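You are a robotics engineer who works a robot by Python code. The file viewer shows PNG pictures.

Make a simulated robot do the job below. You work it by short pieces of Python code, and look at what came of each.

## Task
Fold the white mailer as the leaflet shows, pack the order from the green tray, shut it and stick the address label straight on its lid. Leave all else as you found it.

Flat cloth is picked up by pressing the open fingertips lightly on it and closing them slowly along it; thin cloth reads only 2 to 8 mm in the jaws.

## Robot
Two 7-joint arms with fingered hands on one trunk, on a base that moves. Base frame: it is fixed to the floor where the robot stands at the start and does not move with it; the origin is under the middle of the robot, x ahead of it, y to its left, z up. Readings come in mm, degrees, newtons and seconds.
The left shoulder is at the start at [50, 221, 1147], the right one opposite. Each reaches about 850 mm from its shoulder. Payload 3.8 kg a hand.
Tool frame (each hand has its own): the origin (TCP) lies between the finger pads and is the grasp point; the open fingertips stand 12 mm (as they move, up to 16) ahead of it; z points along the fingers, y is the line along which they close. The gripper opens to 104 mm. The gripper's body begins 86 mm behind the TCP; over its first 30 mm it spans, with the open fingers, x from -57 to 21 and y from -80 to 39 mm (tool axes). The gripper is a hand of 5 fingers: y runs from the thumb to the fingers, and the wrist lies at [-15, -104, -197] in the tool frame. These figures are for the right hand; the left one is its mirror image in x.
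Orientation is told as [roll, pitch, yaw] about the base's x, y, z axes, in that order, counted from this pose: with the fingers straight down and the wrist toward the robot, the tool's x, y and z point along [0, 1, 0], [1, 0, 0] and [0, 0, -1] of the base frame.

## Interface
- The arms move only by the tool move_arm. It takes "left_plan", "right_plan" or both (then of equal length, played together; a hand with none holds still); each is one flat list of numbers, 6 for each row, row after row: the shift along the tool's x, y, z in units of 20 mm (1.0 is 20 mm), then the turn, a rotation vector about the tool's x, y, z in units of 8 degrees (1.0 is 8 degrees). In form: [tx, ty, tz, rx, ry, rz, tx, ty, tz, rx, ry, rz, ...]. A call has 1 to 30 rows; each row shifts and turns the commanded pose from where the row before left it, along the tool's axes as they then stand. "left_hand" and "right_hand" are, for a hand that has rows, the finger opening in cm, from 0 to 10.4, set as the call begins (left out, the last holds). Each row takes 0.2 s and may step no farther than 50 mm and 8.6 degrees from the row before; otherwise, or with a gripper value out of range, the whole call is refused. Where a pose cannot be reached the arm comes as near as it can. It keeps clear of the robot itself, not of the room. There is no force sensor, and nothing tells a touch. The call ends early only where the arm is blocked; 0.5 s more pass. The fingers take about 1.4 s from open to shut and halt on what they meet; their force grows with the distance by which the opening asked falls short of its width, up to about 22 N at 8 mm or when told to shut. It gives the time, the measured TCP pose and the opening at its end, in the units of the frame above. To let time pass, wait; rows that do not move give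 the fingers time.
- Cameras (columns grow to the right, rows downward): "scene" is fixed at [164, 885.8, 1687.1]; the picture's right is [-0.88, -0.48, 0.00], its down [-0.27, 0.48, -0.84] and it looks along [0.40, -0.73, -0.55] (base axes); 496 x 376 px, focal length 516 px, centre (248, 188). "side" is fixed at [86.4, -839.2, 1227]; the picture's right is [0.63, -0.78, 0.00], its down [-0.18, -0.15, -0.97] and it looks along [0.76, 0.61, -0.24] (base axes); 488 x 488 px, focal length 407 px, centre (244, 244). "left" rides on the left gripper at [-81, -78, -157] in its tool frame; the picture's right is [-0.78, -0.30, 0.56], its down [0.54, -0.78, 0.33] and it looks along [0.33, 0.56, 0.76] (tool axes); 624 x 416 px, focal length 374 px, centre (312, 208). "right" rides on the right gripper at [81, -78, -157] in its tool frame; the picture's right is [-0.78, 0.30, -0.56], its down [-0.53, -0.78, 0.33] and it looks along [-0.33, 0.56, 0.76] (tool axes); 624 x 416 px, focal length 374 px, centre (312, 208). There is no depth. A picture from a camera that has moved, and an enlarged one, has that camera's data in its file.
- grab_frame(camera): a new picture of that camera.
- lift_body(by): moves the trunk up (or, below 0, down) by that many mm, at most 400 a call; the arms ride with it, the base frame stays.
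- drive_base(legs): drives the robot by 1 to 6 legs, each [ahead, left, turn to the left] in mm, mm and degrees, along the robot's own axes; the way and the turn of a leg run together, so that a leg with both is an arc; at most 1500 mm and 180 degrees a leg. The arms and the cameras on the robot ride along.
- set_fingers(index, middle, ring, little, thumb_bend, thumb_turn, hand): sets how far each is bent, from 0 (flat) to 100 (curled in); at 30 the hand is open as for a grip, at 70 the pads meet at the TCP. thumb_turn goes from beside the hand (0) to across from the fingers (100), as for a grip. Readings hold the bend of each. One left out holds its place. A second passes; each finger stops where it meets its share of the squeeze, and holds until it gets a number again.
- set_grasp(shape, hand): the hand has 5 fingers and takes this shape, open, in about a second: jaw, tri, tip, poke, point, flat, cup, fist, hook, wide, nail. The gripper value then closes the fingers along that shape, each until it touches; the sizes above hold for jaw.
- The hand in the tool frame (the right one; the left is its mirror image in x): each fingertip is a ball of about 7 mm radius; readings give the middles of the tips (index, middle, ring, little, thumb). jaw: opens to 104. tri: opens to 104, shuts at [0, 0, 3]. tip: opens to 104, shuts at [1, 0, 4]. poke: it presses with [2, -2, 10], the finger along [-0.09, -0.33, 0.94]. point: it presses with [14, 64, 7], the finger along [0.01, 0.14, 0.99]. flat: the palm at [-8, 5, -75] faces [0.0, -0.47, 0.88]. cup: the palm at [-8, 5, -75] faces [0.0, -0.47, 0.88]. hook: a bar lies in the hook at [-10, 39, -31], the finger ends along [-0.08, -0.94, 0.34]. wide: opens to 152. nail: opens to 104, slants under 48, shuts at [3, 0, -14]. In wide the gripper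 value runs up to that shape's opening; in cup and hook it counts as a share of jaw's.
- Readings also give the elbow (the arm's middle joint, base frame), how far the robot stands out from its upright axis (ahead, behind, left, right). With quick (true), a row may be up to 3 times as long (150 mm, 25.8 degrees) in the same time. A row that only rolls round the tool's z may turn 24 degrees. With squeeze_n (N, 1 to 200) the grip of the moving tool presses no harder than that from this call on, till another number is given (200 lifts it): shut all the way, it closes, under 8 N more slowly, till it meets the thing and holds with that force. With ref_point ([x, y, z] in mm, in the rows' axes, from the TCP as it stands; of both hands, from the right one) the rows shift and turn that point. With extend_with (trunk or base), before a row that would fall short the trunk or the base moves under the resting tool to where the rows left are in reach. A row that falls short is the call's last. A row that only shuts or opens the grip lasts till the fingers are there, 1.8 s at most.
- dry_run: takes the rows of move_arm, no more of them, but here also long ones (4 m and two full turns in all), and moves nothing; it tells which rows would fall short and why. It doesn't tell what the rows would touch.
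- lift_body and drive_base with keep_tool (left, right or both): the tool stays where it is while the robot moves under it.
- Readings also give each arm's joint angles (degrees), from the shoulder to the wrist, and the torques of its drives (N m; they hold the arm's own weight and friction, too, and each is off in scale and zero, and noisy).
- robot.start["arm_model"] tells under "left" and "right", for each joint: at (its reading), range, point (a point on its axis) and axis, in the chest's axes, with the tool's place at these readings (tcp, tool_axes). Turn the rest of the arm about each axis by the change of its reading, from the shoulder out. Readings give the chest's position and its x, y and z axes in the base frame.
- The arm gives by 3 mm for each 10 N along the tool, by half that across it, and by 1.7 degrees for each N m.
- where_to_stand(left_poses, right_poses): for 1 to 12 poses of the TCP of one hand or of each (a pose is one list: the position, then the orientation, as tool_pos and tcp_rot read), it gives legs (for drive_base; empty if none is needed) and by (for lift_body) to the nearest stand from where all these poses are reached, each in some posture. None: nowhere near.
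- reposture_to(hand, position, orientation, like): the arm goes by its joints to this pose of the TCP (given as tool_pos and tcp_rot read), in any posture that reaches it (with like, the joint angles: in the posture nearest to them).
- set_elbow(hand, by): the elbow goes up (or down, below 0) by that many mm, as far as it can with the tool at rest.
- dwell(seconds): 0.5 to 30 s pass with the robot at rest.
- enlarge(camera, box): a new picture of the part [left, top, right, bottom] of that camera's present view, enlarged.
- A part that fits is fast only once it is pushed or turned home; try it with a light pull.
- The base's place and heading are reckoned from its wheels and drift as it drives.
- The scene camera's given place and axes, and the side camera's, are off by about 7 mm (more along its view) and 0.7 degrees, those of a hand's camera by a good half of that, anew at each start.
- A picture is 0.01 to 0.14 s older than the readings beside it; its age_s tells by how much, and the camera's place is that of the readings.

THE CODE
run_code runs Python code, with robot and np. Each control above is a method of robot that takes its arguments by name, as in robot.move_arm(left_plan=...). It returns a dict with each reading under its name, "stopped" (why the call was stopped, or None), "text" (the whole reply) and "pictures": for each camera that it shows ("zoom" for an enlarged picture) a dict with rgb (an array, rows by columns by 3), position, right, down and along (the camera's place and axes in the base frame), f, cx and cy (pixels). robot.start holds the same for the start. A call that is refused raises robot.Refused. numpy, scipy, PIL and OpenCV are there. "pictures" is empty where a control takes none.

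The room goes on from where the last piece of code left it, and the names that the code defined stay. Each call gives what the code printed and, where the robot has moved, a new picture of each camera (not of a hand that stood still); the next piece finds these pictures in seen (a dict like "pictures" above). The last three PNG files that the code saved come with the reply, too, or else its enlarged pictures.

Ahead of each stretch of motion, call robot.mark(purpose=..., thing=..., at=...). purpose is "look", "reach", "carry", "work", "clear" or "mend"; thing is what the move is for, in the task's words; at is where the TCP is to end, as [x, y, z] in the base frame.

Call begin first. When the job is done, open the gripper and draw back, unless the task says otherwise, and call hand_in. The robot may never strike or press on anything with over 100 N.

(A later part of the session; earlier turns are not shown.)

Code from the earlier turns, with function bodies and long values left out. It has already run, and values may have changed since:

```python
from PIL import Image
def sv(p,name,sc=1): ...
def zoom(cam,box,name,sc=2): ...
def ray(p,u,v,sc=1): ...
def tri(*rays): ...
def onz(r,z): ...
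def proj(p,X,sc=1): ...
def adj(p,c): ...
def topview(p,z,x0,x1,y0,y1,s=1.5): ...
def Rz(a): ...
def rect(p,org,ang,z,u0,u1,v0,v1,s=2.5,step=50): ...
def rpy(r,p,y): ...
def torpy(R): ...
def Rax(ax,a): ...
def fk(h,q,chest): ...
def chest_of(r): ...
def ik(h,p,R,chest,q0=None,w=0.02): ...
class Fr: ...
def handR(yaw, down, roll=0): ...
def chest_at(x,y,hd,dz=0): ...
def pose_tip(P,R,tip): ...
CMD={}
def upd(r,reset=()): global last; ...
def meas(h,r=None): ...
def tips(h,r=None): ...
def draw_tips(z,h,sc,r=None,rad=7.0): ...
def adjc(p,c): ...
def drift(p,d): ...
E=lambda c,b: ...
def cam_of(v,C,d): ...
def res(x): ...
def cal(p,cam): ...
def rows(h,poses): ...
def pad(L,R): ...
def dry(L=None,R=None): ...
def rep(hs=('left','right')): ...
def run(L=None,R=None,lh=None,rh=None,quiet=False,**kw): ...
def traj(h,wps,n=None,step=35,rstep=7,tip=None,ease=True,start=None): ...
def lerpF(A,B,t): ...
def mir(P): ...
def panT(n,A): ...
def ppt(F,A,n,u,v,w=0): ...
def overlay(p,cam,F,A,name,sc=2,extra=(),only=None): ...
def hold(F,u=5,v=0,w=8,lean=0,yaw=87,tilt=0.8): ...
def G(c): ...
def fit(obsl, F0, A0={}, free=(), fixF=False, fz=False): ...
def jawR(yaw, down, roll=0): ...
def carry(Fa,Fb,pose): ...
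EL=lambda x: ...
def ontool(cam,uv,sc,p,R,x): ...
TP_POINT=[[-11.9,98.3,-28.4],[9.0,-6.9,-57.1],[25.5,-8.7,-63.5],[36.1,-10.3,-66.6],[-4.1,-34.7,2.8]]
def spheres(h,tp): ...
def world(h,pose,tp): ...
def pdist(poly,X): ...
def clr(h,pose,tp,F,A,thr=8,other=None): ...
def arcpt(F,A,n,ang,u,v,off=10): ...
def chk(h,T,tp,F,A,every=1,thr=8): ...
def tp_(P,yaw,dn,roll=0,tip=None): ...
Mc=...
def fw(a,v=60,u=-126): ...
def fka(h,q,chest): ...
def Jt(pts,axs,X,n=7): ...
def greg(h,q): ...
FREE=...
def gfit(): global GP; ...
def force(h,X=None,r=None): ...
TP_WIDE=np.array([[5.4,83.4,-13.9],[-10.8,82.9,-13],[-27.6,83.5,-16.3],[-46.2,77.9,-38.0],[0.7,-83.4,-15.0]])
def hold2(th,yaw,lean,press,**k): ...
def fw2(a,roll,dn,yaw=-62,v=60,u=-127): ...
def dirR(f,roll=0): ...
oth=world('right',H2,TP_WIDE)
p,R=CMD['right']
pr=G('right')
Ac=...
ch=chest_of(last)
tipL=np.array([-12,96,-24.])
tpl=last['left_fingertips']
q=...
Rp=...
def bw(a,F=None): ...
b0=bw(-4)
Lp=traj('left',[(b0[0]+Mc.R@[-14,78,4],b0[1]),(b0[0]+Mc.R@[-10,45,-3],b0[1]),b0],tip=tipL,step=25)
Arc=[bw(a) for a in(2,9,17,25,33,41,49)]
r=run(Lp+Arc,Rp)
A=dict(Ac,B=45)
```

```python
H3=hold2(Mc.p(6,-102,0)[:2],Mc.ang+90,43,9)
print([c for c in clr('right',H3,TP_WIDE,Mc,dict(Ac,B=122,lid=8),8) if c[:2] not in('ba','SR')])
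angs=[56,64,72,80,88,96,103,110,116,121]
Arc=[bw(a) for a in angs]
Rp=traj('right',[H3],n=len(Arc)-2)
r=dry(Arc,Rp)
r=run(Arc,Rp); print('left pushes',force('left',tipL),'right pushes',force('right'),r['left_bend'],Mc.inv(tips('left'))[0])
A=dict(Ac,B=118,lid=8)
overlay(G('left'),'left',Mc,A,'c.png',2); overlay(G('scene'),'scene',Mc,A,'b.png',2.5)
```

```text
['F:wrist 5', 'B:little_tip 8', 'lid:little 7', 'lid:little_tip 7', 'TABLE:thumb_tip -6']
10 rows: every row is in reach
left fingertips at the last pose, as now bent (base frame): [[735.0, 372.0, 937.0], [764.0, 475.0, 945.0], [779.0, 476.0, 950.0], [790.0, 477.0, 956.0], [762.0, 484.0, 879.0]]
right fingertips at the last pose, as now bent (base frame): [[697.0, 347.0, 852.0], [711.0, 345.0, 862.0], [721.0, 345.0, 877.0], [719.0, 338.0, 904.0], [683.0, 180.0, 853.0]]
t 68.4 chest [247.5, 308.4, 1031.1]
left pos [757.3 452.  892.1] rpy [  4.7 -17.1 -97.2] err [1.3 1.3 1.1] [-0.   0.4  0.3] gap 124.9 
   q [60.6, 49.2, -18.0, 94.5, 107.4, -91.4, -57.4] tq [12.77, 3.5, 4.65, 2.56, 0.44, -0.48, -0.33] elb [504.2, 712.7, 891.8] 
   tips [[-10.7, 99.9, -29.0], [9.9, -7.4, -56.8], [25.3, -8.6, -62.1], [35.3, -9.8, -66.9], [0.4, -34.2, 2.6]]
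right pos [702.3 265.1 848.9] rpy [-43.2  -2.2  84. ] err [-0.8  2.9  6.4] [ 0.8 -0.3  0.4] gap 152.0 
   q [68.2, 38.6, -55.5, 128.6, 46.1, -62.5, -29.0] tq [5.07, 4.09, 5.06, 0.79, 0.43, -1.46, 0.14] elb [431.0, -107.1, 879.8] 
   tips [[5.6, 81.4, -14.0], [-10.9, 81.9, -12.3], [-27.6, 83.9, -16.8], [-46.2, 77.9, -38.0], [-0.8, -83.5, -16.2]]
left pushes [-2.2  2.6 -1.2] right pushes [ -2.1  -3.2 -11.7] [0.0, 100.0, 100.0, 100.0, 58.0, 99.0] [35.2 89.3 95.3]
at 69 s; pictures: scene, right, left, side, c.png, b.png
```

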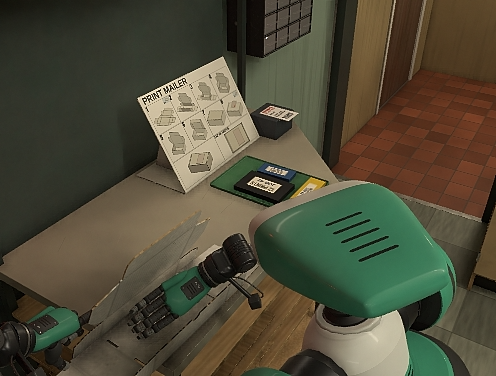

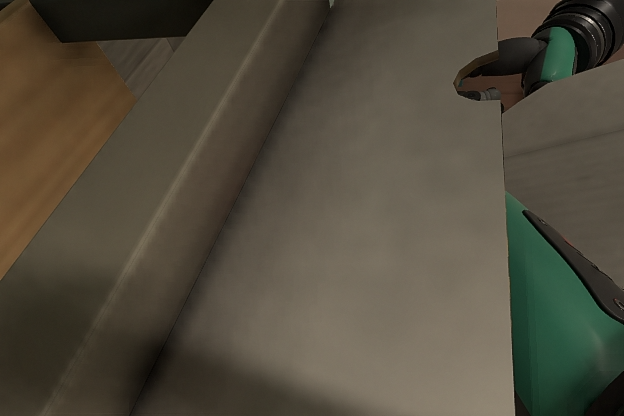

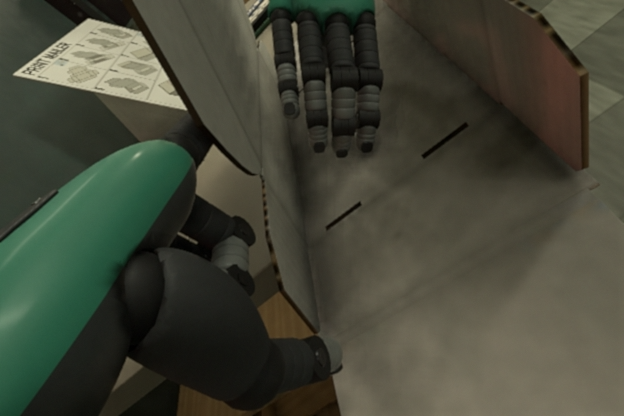

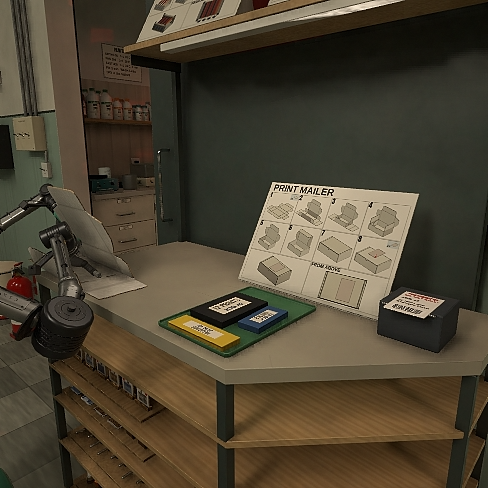

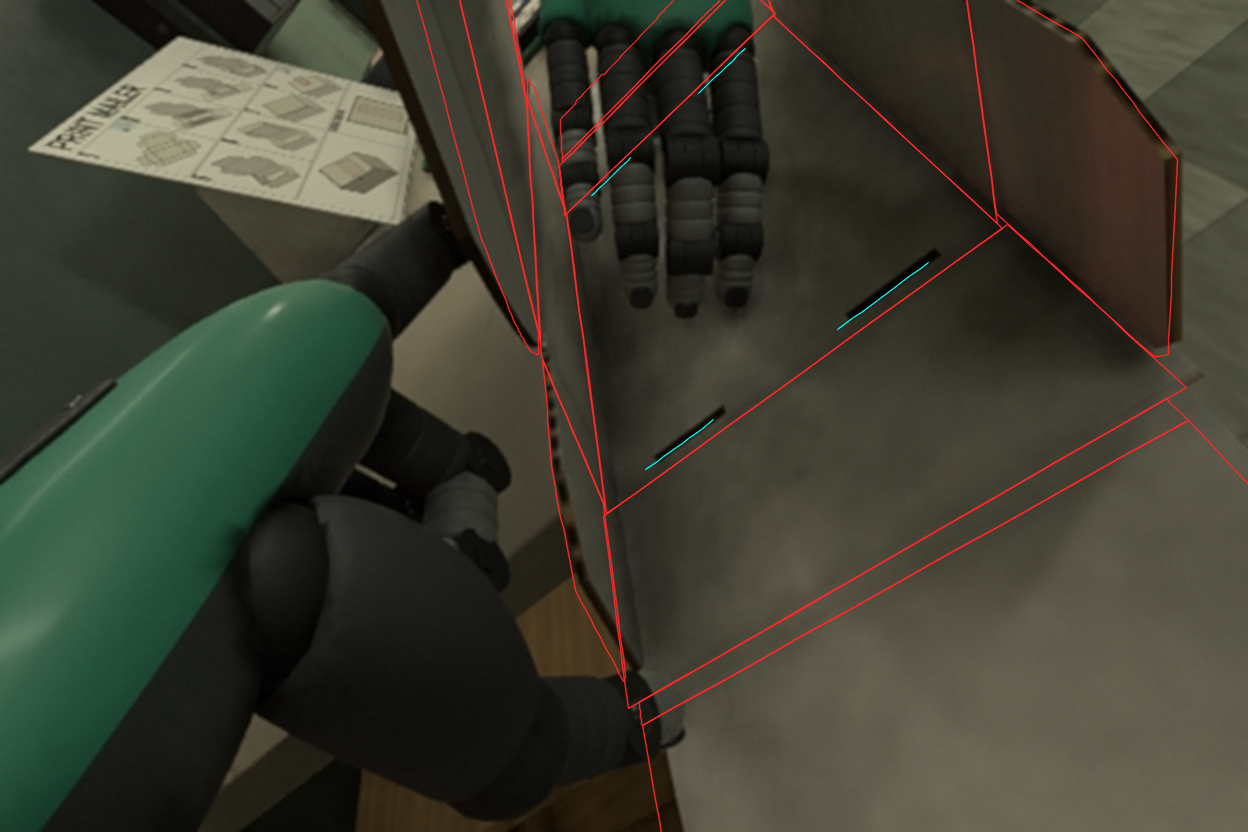

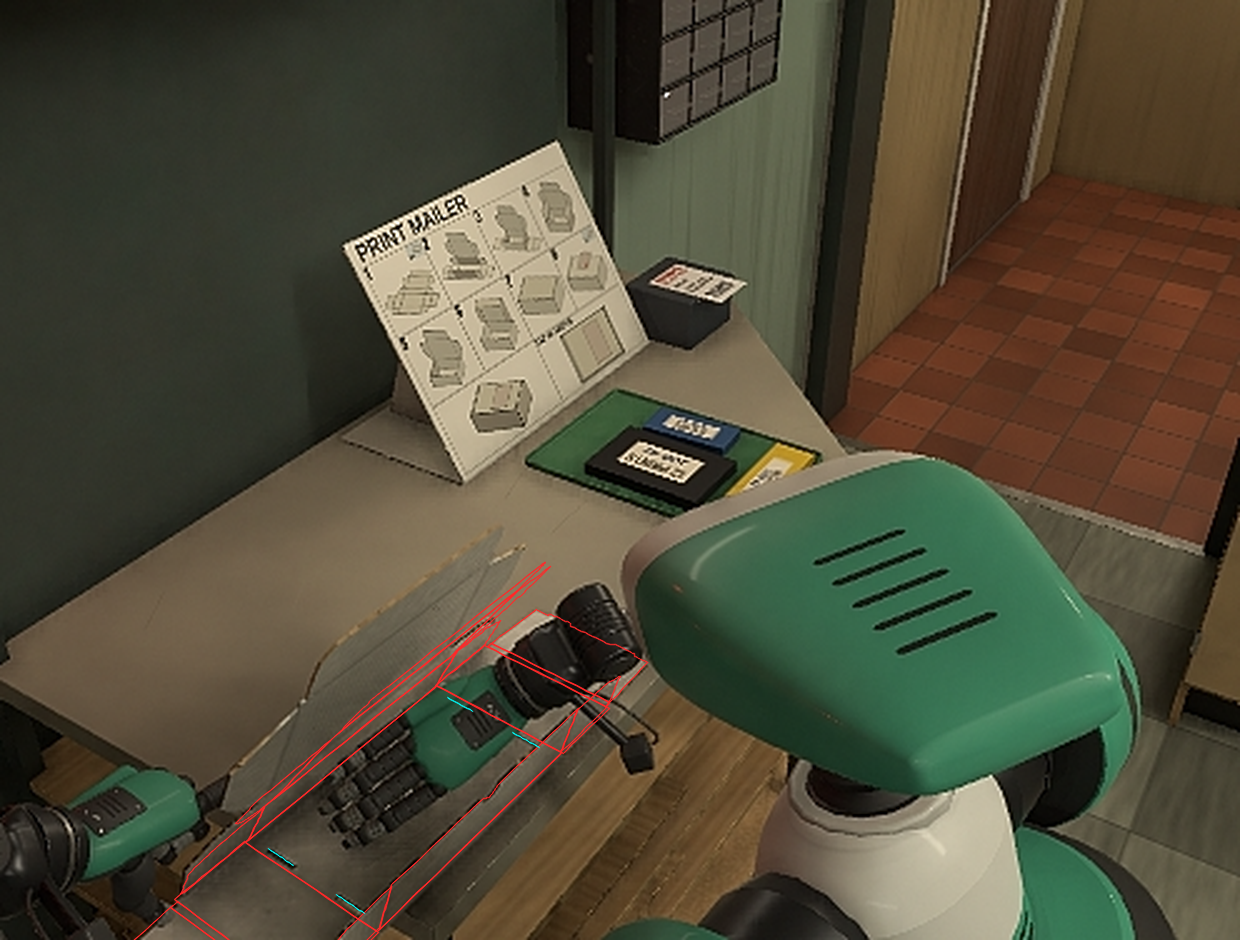

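```python
ps=G('scene'); pd=zoom('side',[20,170,170,320],'a.png',2)
p,R=CMD['left']
T=traj('left',[(p+Mc.R@[28,2,8],R),(p+Mc.R@[68,8,8],R)],step=16)
robot.mark(purpose='clear',thing='back wall of the mailer',at=list(T[-1][0]))
r=run(T); print('left pushes',force('left',tipL),Mc.inv(tips('left'))[0])
A=dict(Ac,B=85,lid=0)
overlay(G('left'),'left',Mc,A,'c.png',2); overlay(G('scene'),'scene',Mc,A,'b.png',2.5)
```

```text
t 71.0 chest [247.3, 308.4, 1031.1]
left pos [824.3 453.9 899. ] rpy [  4.8 -17.  -97.4] err [-0.1  2.9  0. ] [0.  0.3 0.1] gap 119.4 
   q [74.9, 40.2, -24.3, 73.2, 101.9, -96.9, -65.1] tq [16.84, 0.92, 4.15, 3.51, 0.61, 0.14, -0.2] elb [554.0, 669.3, 920.6] 
   tips [[-10.5, 96.5, -24.8], [9.9, -7.4, -56.8], [25.3, -8.6, -62.1], [35.3, -9.8, -66.9], [0.4, -34.2, 2.6]]
left pushes [-0.6  0.6  0.1] [101.8 100.6  97. ]
at 71 s; pictures: scene, left, side, a.png, c.png, b.png
```

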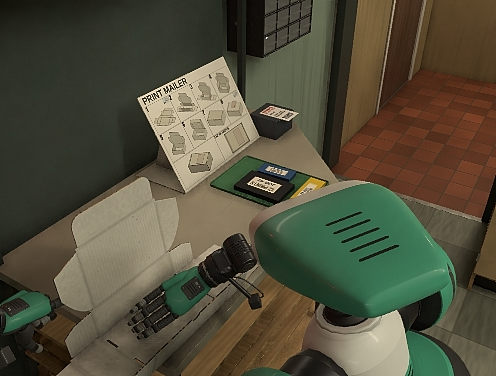

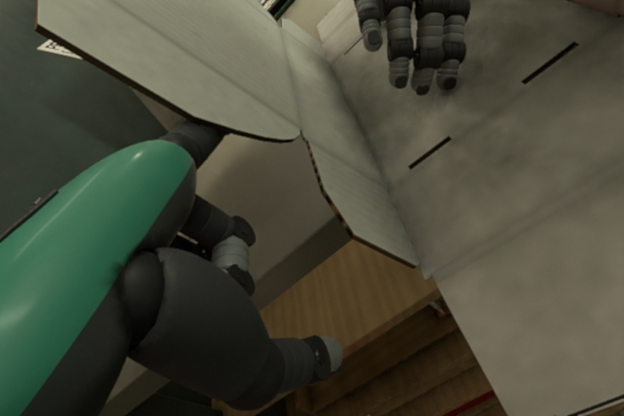

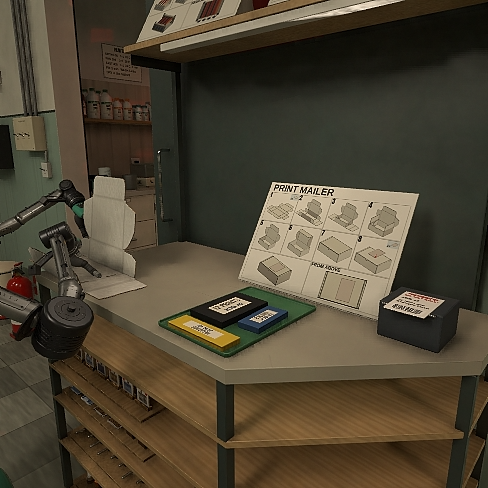

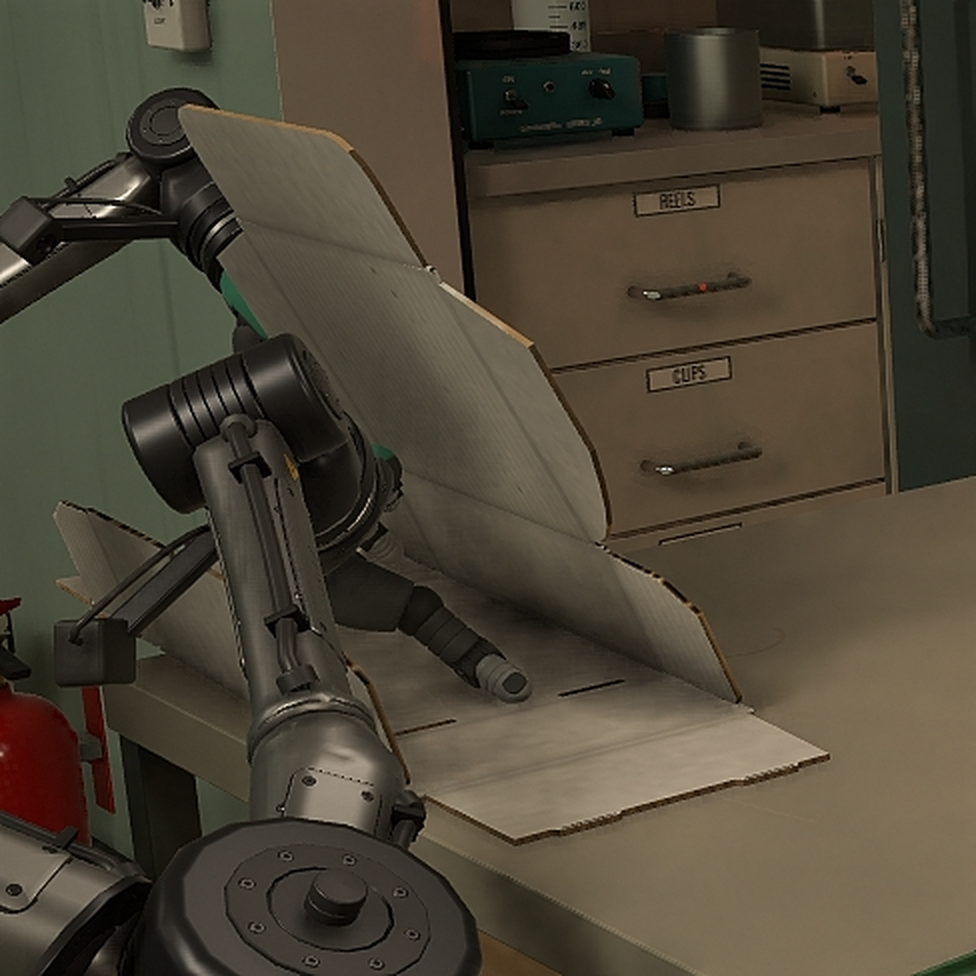

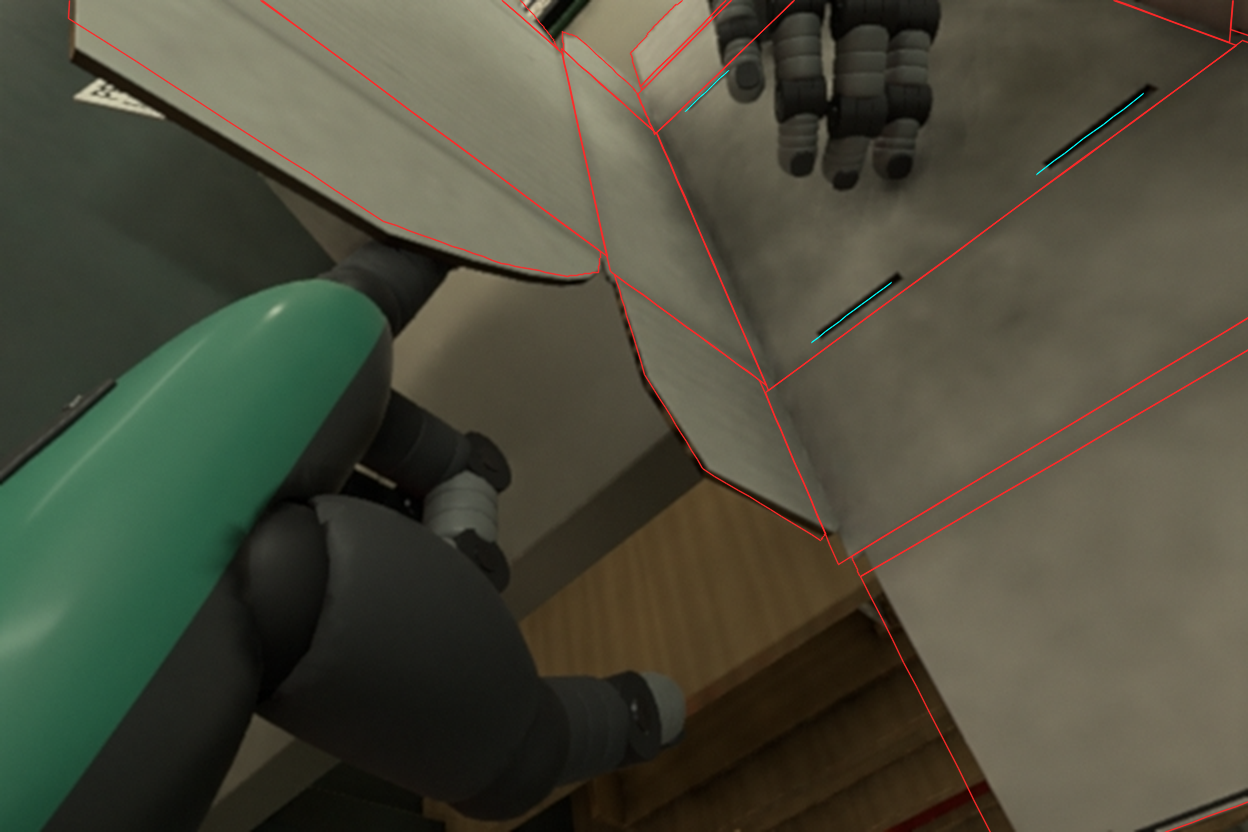

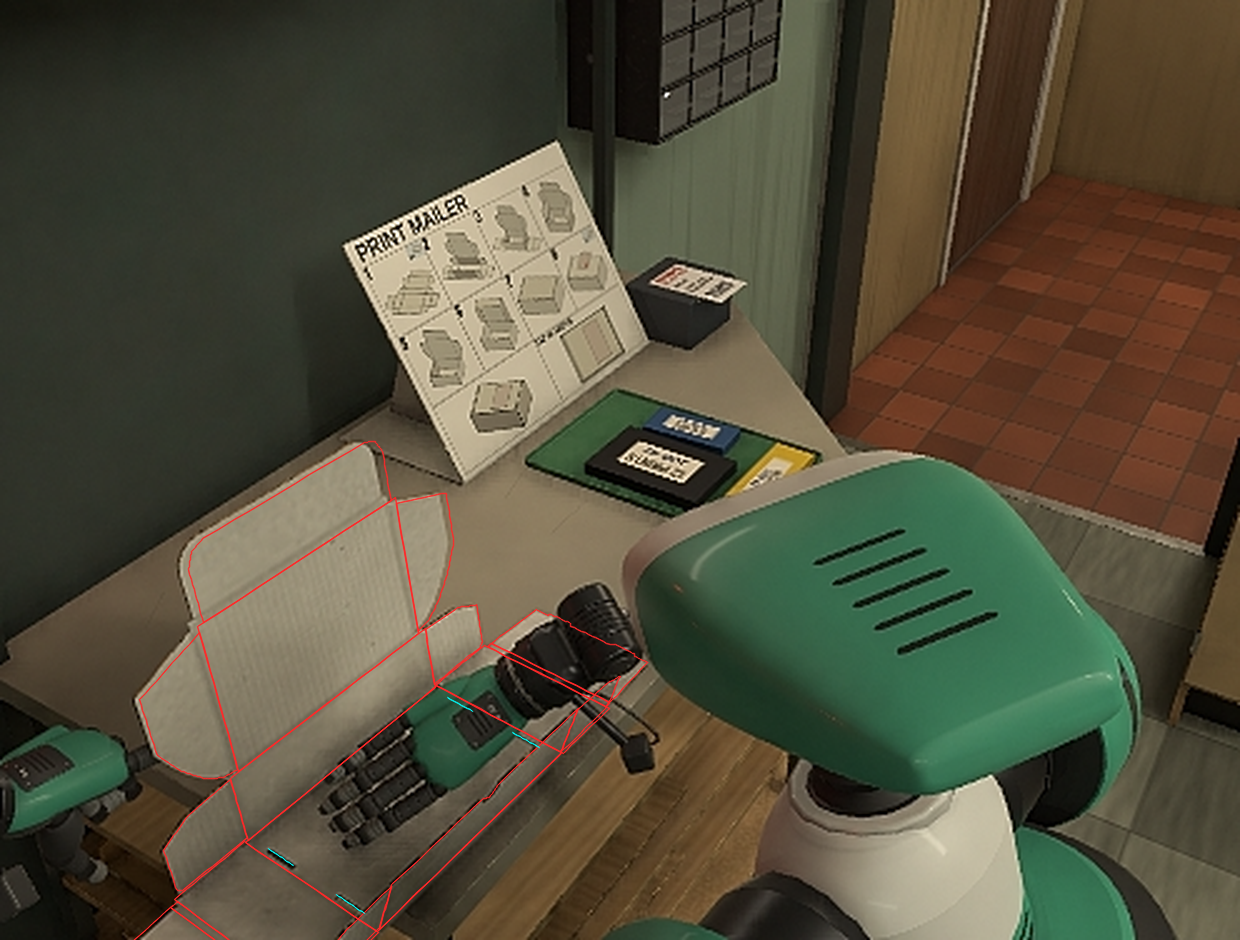

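```python
Mc=Fr(686,281.5,-6.2)
b=bw(126)
T=traj('left',[bw(100),bw(113),b],tip=tipL,step=17)
T+=traj('left',[bw(108),(bw(100)[0]+Mc.R@[38,8,0],bw(100)[1])],start=T[-1],tip=tipL,step=20)
print(clr('left',b,tpl,Mc,dict(Ac,B=122),5))
robot.mark(purpose='work',thing='back wall of the mailer',at=list(b[0]))
r=run(T); print('left pushes',force('left',tipL),Mc.inv(tips('left'))[0])
A=dict(Ac,B=88,lid=0)
overlay(G('left'),'left',Mc,A,'c.png',2); overlay(G('scene'),'scene',Mc,A,'b.png',2.5)
```

```text
['lid:index -5', 'lid:index_tip -6', 'lfL:index -3']
t 73.8 chest [248.1, 308.1, 1032.4]
left pos [834.4 439.3 891.3] rpy [   5.2  -25.1 -104.2] err [0.9 0.1 1.3] [-0.1  0.3  0.1] gap 118.9 
   q [76.8, 34.7, -23.7, 61.0, 105.8, -100.7, -75.1] tq [17.15, 1.49, 3.88, 4.72, 0.73, 0.05, -0.16] elb [565.4, 644.6, 917.9] 
   tips [[-11.1, 96.1, -23.9], [9.9, -7.4, -56.8], [25.3, -8.6, -62.1], [35.3, -9.8, -66.9], [0.4, -34.2, 2.6]]
left pushes [-0.1  1.4  0.3] [106.6  98.1  99.7]
at 74 s; pictures: scene, left, side, c.png, b.png
```

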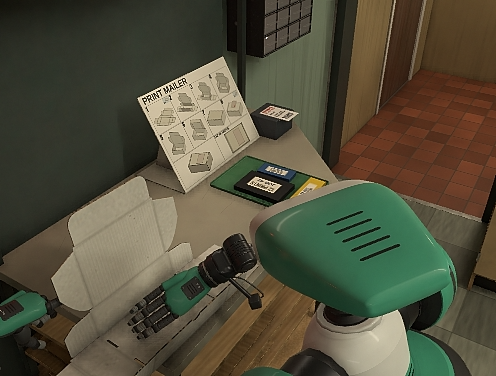

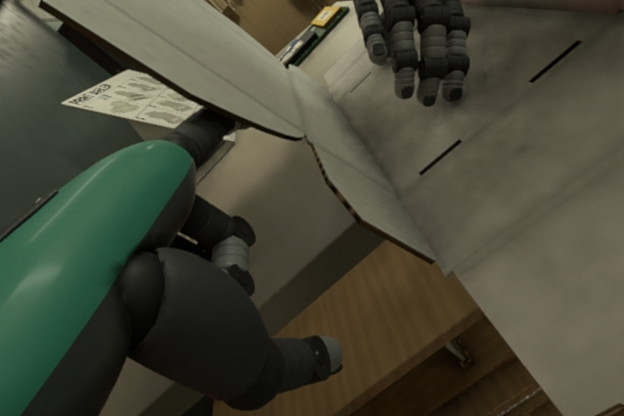

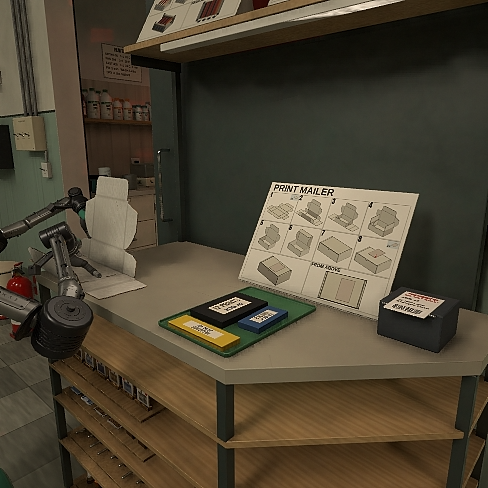

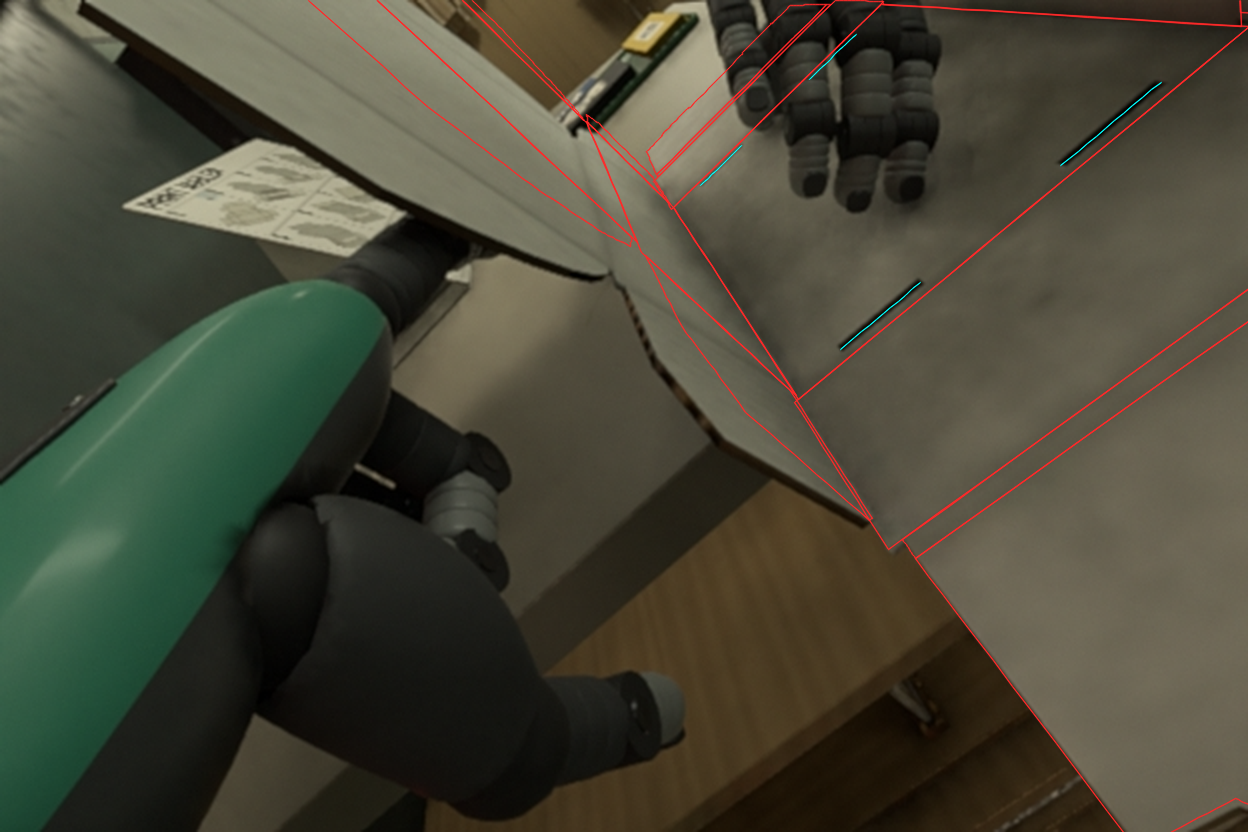

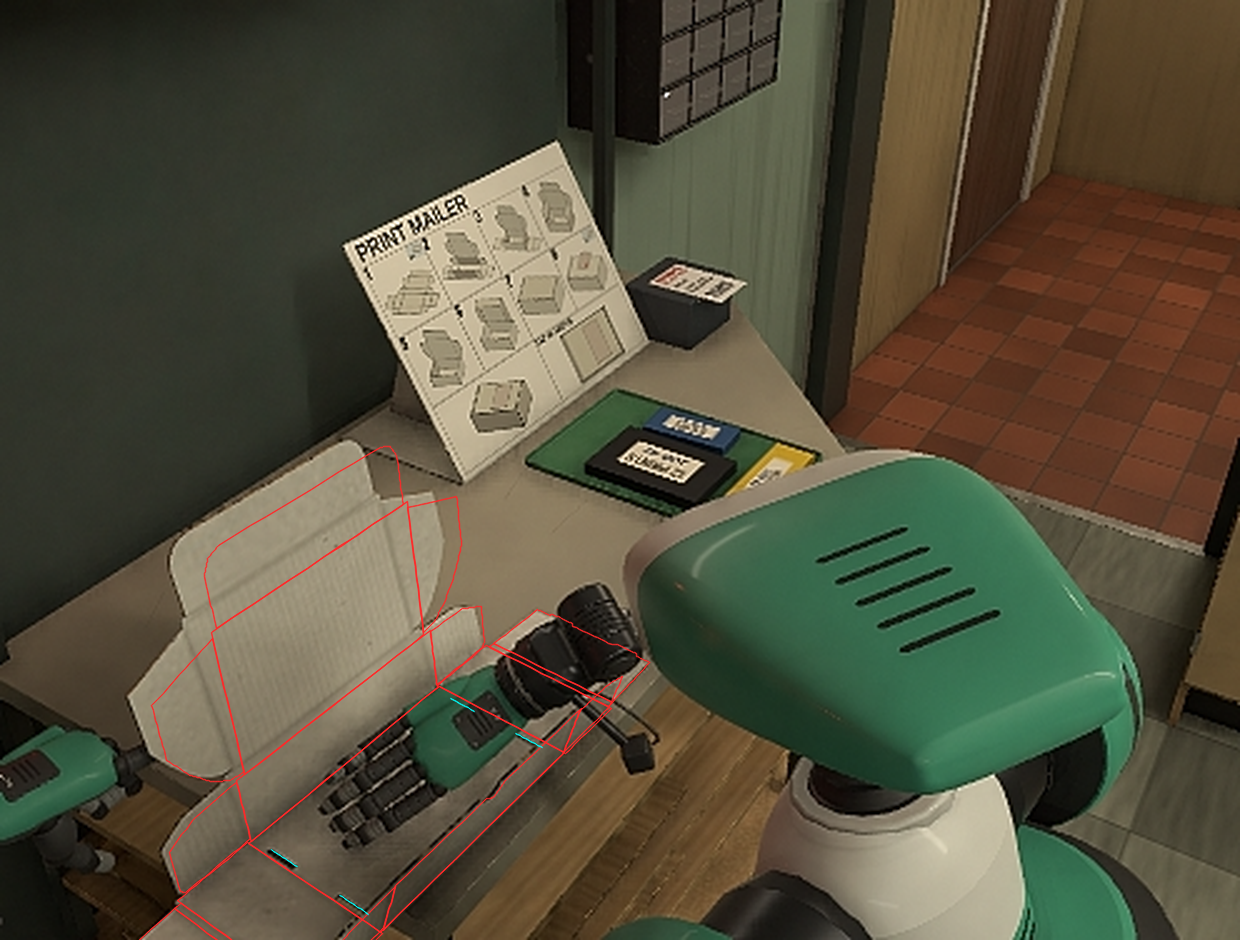

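```python
pl0=G('left'); 
def fB(pl,a,b): return fit([(pl,'left',2,'lfL',(260,165),a),(pl,'left',2,'eBL',(125,183),b)],Mc,dict(Ac,B=82),free=['B','lid'],fixF=True)
r=robot.dwell(seconds=2); upd(r); print(r['t'])
pl1=G('left'); sv(pl0,'a.png',2); sv(pl1,'b.png',2)
d=np.abs(pl0['rgb'].astype(int)-pl1['rgb'].astype(int)).clip(0,85)*3; Image.fromarray(d.astype(np.uint8)).save('c.png')
```

```text
75.8
at 76 s; pictures: scene, side, a.png, b.png, c.png
```

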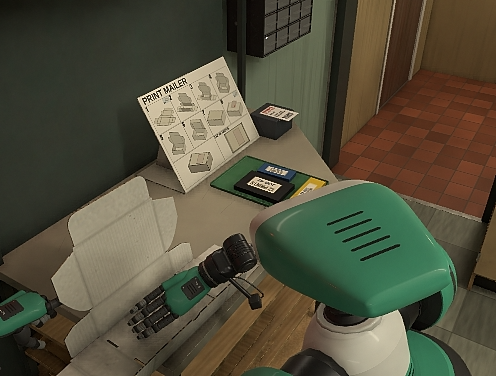

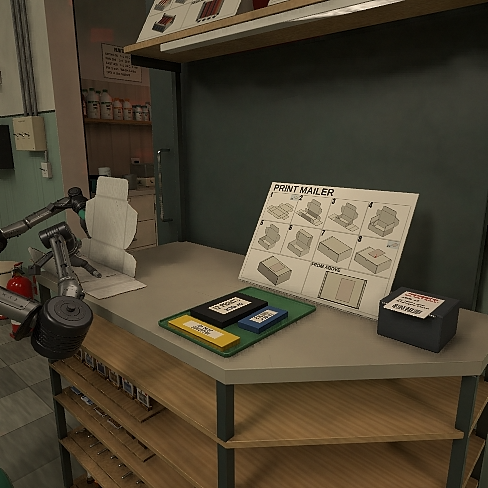

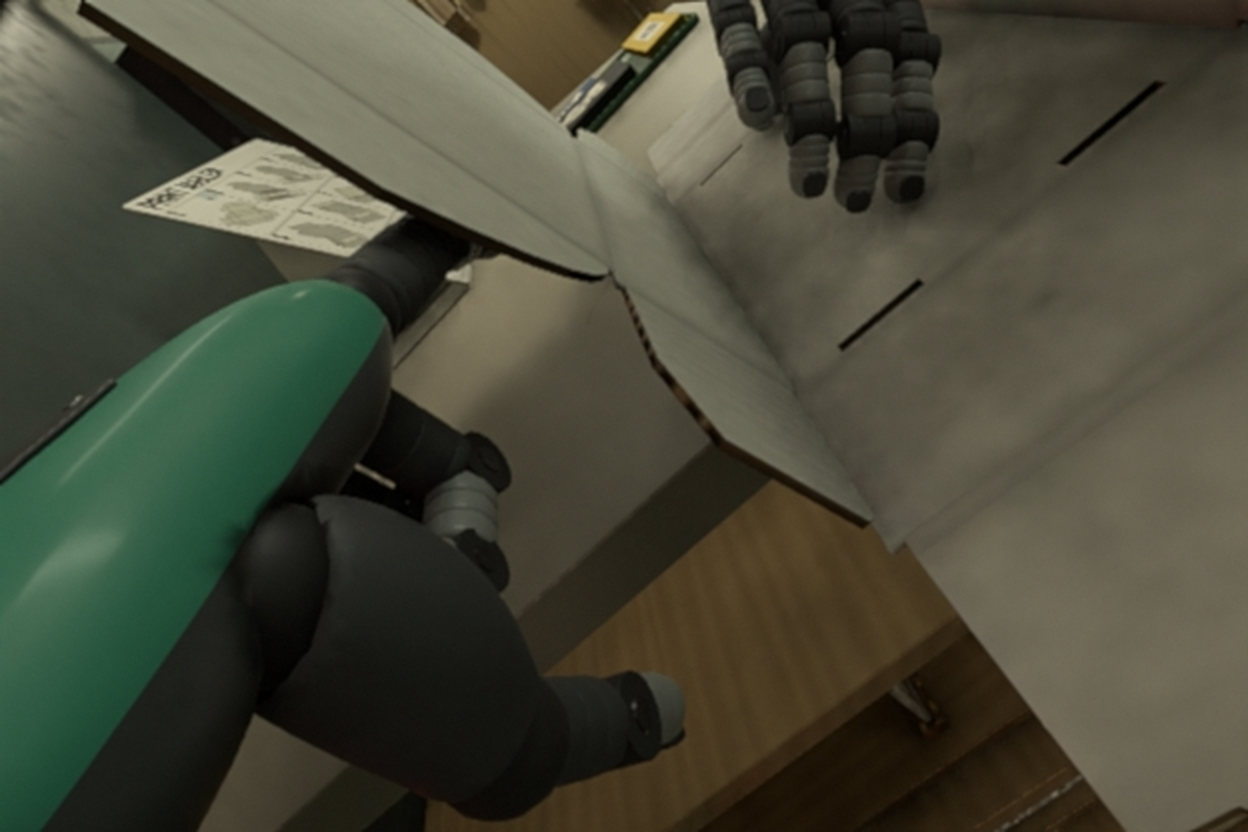

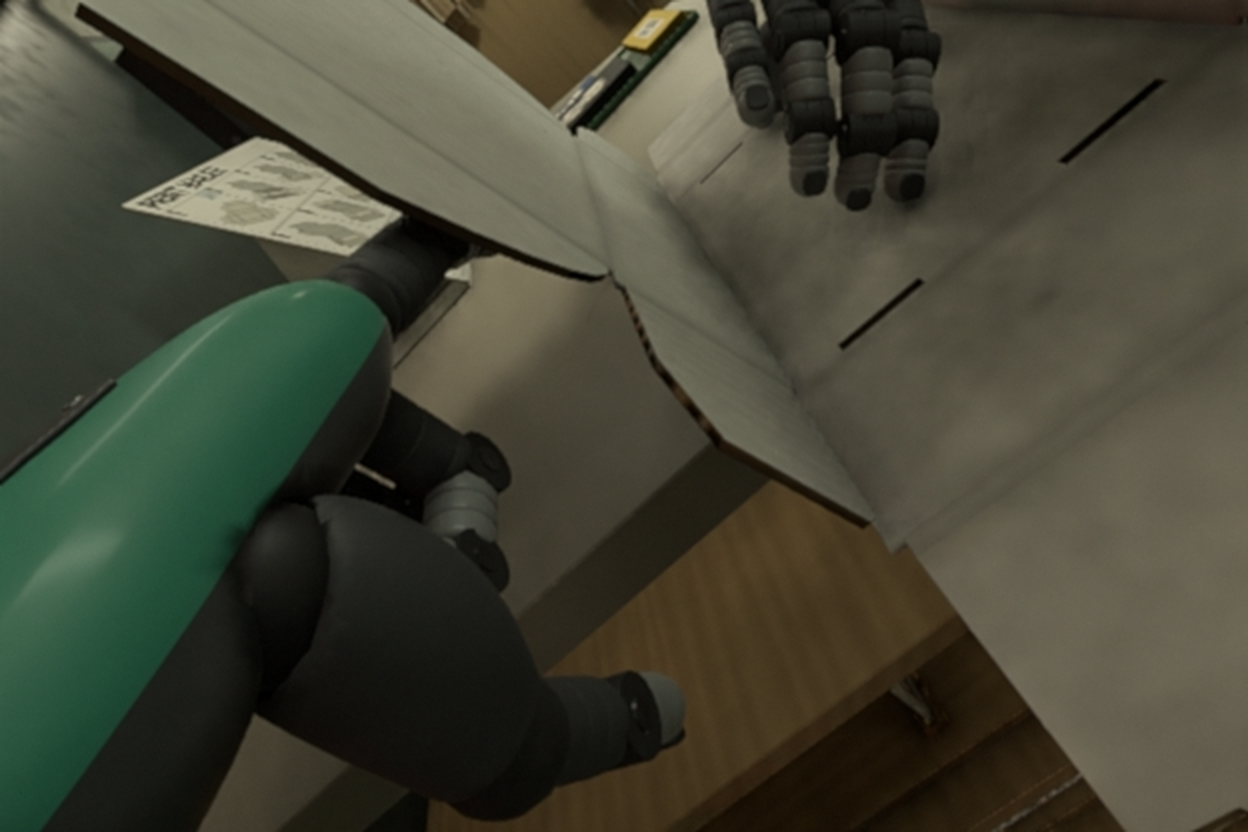

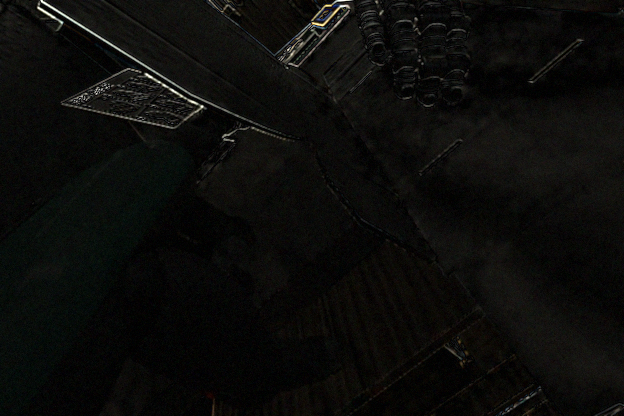

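```python
ps=zoom('scene',[30,160,200,376],'b.png',2.5)
Mc,A=fit([(pl1,'left',2,'lfL',(260,165),(82,3)),(pl1,'left',2,'eBL',(125,183),(724,438)),(pl1,'left',2,'eBL',(141,113.5),(620,283)),(pl1,'left',2,'base',(54,109.5),(841,346)),(pl1,'left',2,'base',(24,109.5),(921,281)),(pl1,'left',2,'base',(-55,109.5),(1163,81)),(pl1,'left',2,'base',(-24,109.5),(1062,161)),(pl1,'left',2,'IR',(68,-259.5),(648,148))],Mc,dict(Ac,B=80),free=['B','lid'])
print(clr('left',meas('left'),last['left_fingertips'],Mc,A,12),Mc.inv(tips('left'))[0])
zoom('scene',[30,270,113,333],'a.png',2.5)
```

```text
F [684.5 279.7 853. ] -6.3 {'F': 72.6, 'B': 78.5, 'lid': 2.4} res [-5. -2. -4. -1.  2. -0.  1. -1.  0. -2. -1. -3. -1.  1. -0. -1.]
['lid:index 5', 'lid:index_tip 5', 'lfL:index 4', 'lfL:index_tip 6'] [108.2 100.8 100.9]
at 76 s; pictures: b.png, a.png
```

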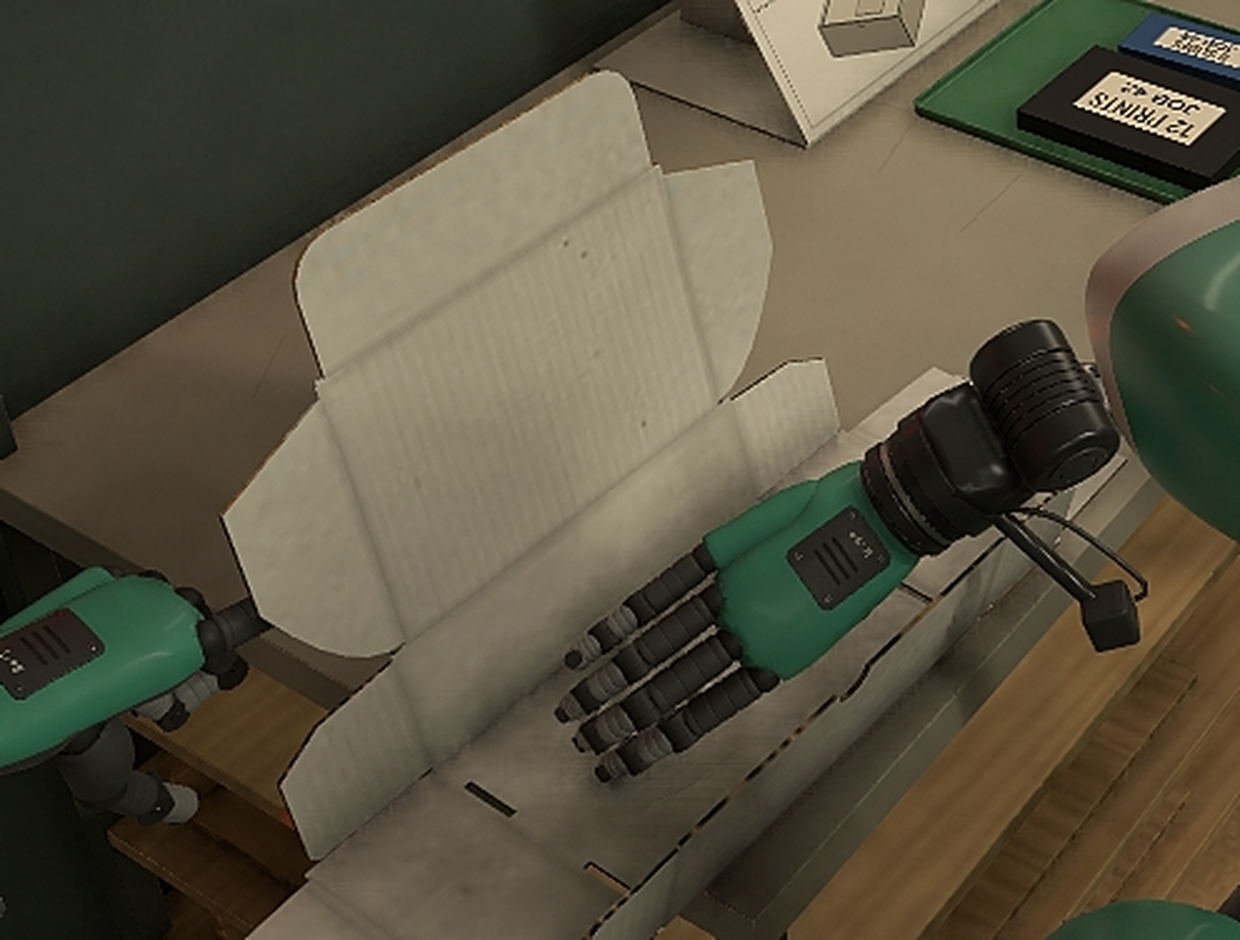

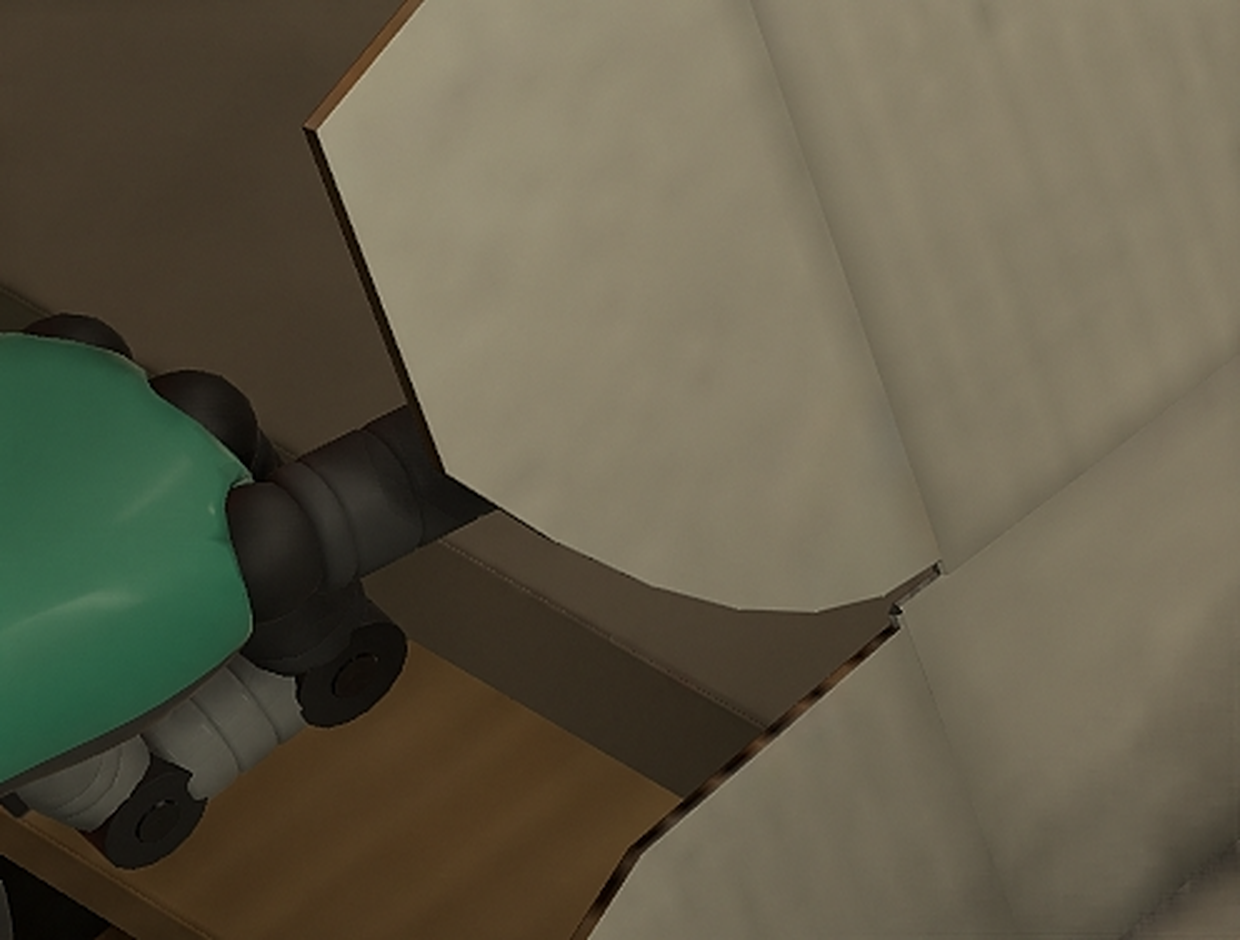

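```python
p,R=CMD['left']
T=traj('left',[(p+Mc.R@[26,8,-8],R)],step=14,n=3)
r=run(T); pl=G('left')
overlay(pl,'left',Mc,A,'c.png',2); overlay(G('scene'),'scene',Mc,A,'b.png',2.5)
```

```text
t 76.9 chest [248.0, 308.2, 1032.4]
left pos [860.8 446.3 881.1] rpy [   5.5  -24.9 -104.2] err [ 0.6  2.  -0.9] [-0.   0.   0.2] gap 119.1 
   q [83.0, 31.1, -25.9, 48.1, 102.8, -102.6, -81.7] tq [17.9, 0.87, 3.19, 4.89, 0.81, -0.04, -0.08] elb [581.5, 625.3, 940.1] 
   tips [[-10.8, 95.9, -25.1], [9.9, -7.4, -56.8], [25.3, -8.6, -62.1], [35.3, -9.8, -66.9], [0.4, -34.2, 2.6]]
at 77 s; pictures: scene, left, side, c.png, b.png
```

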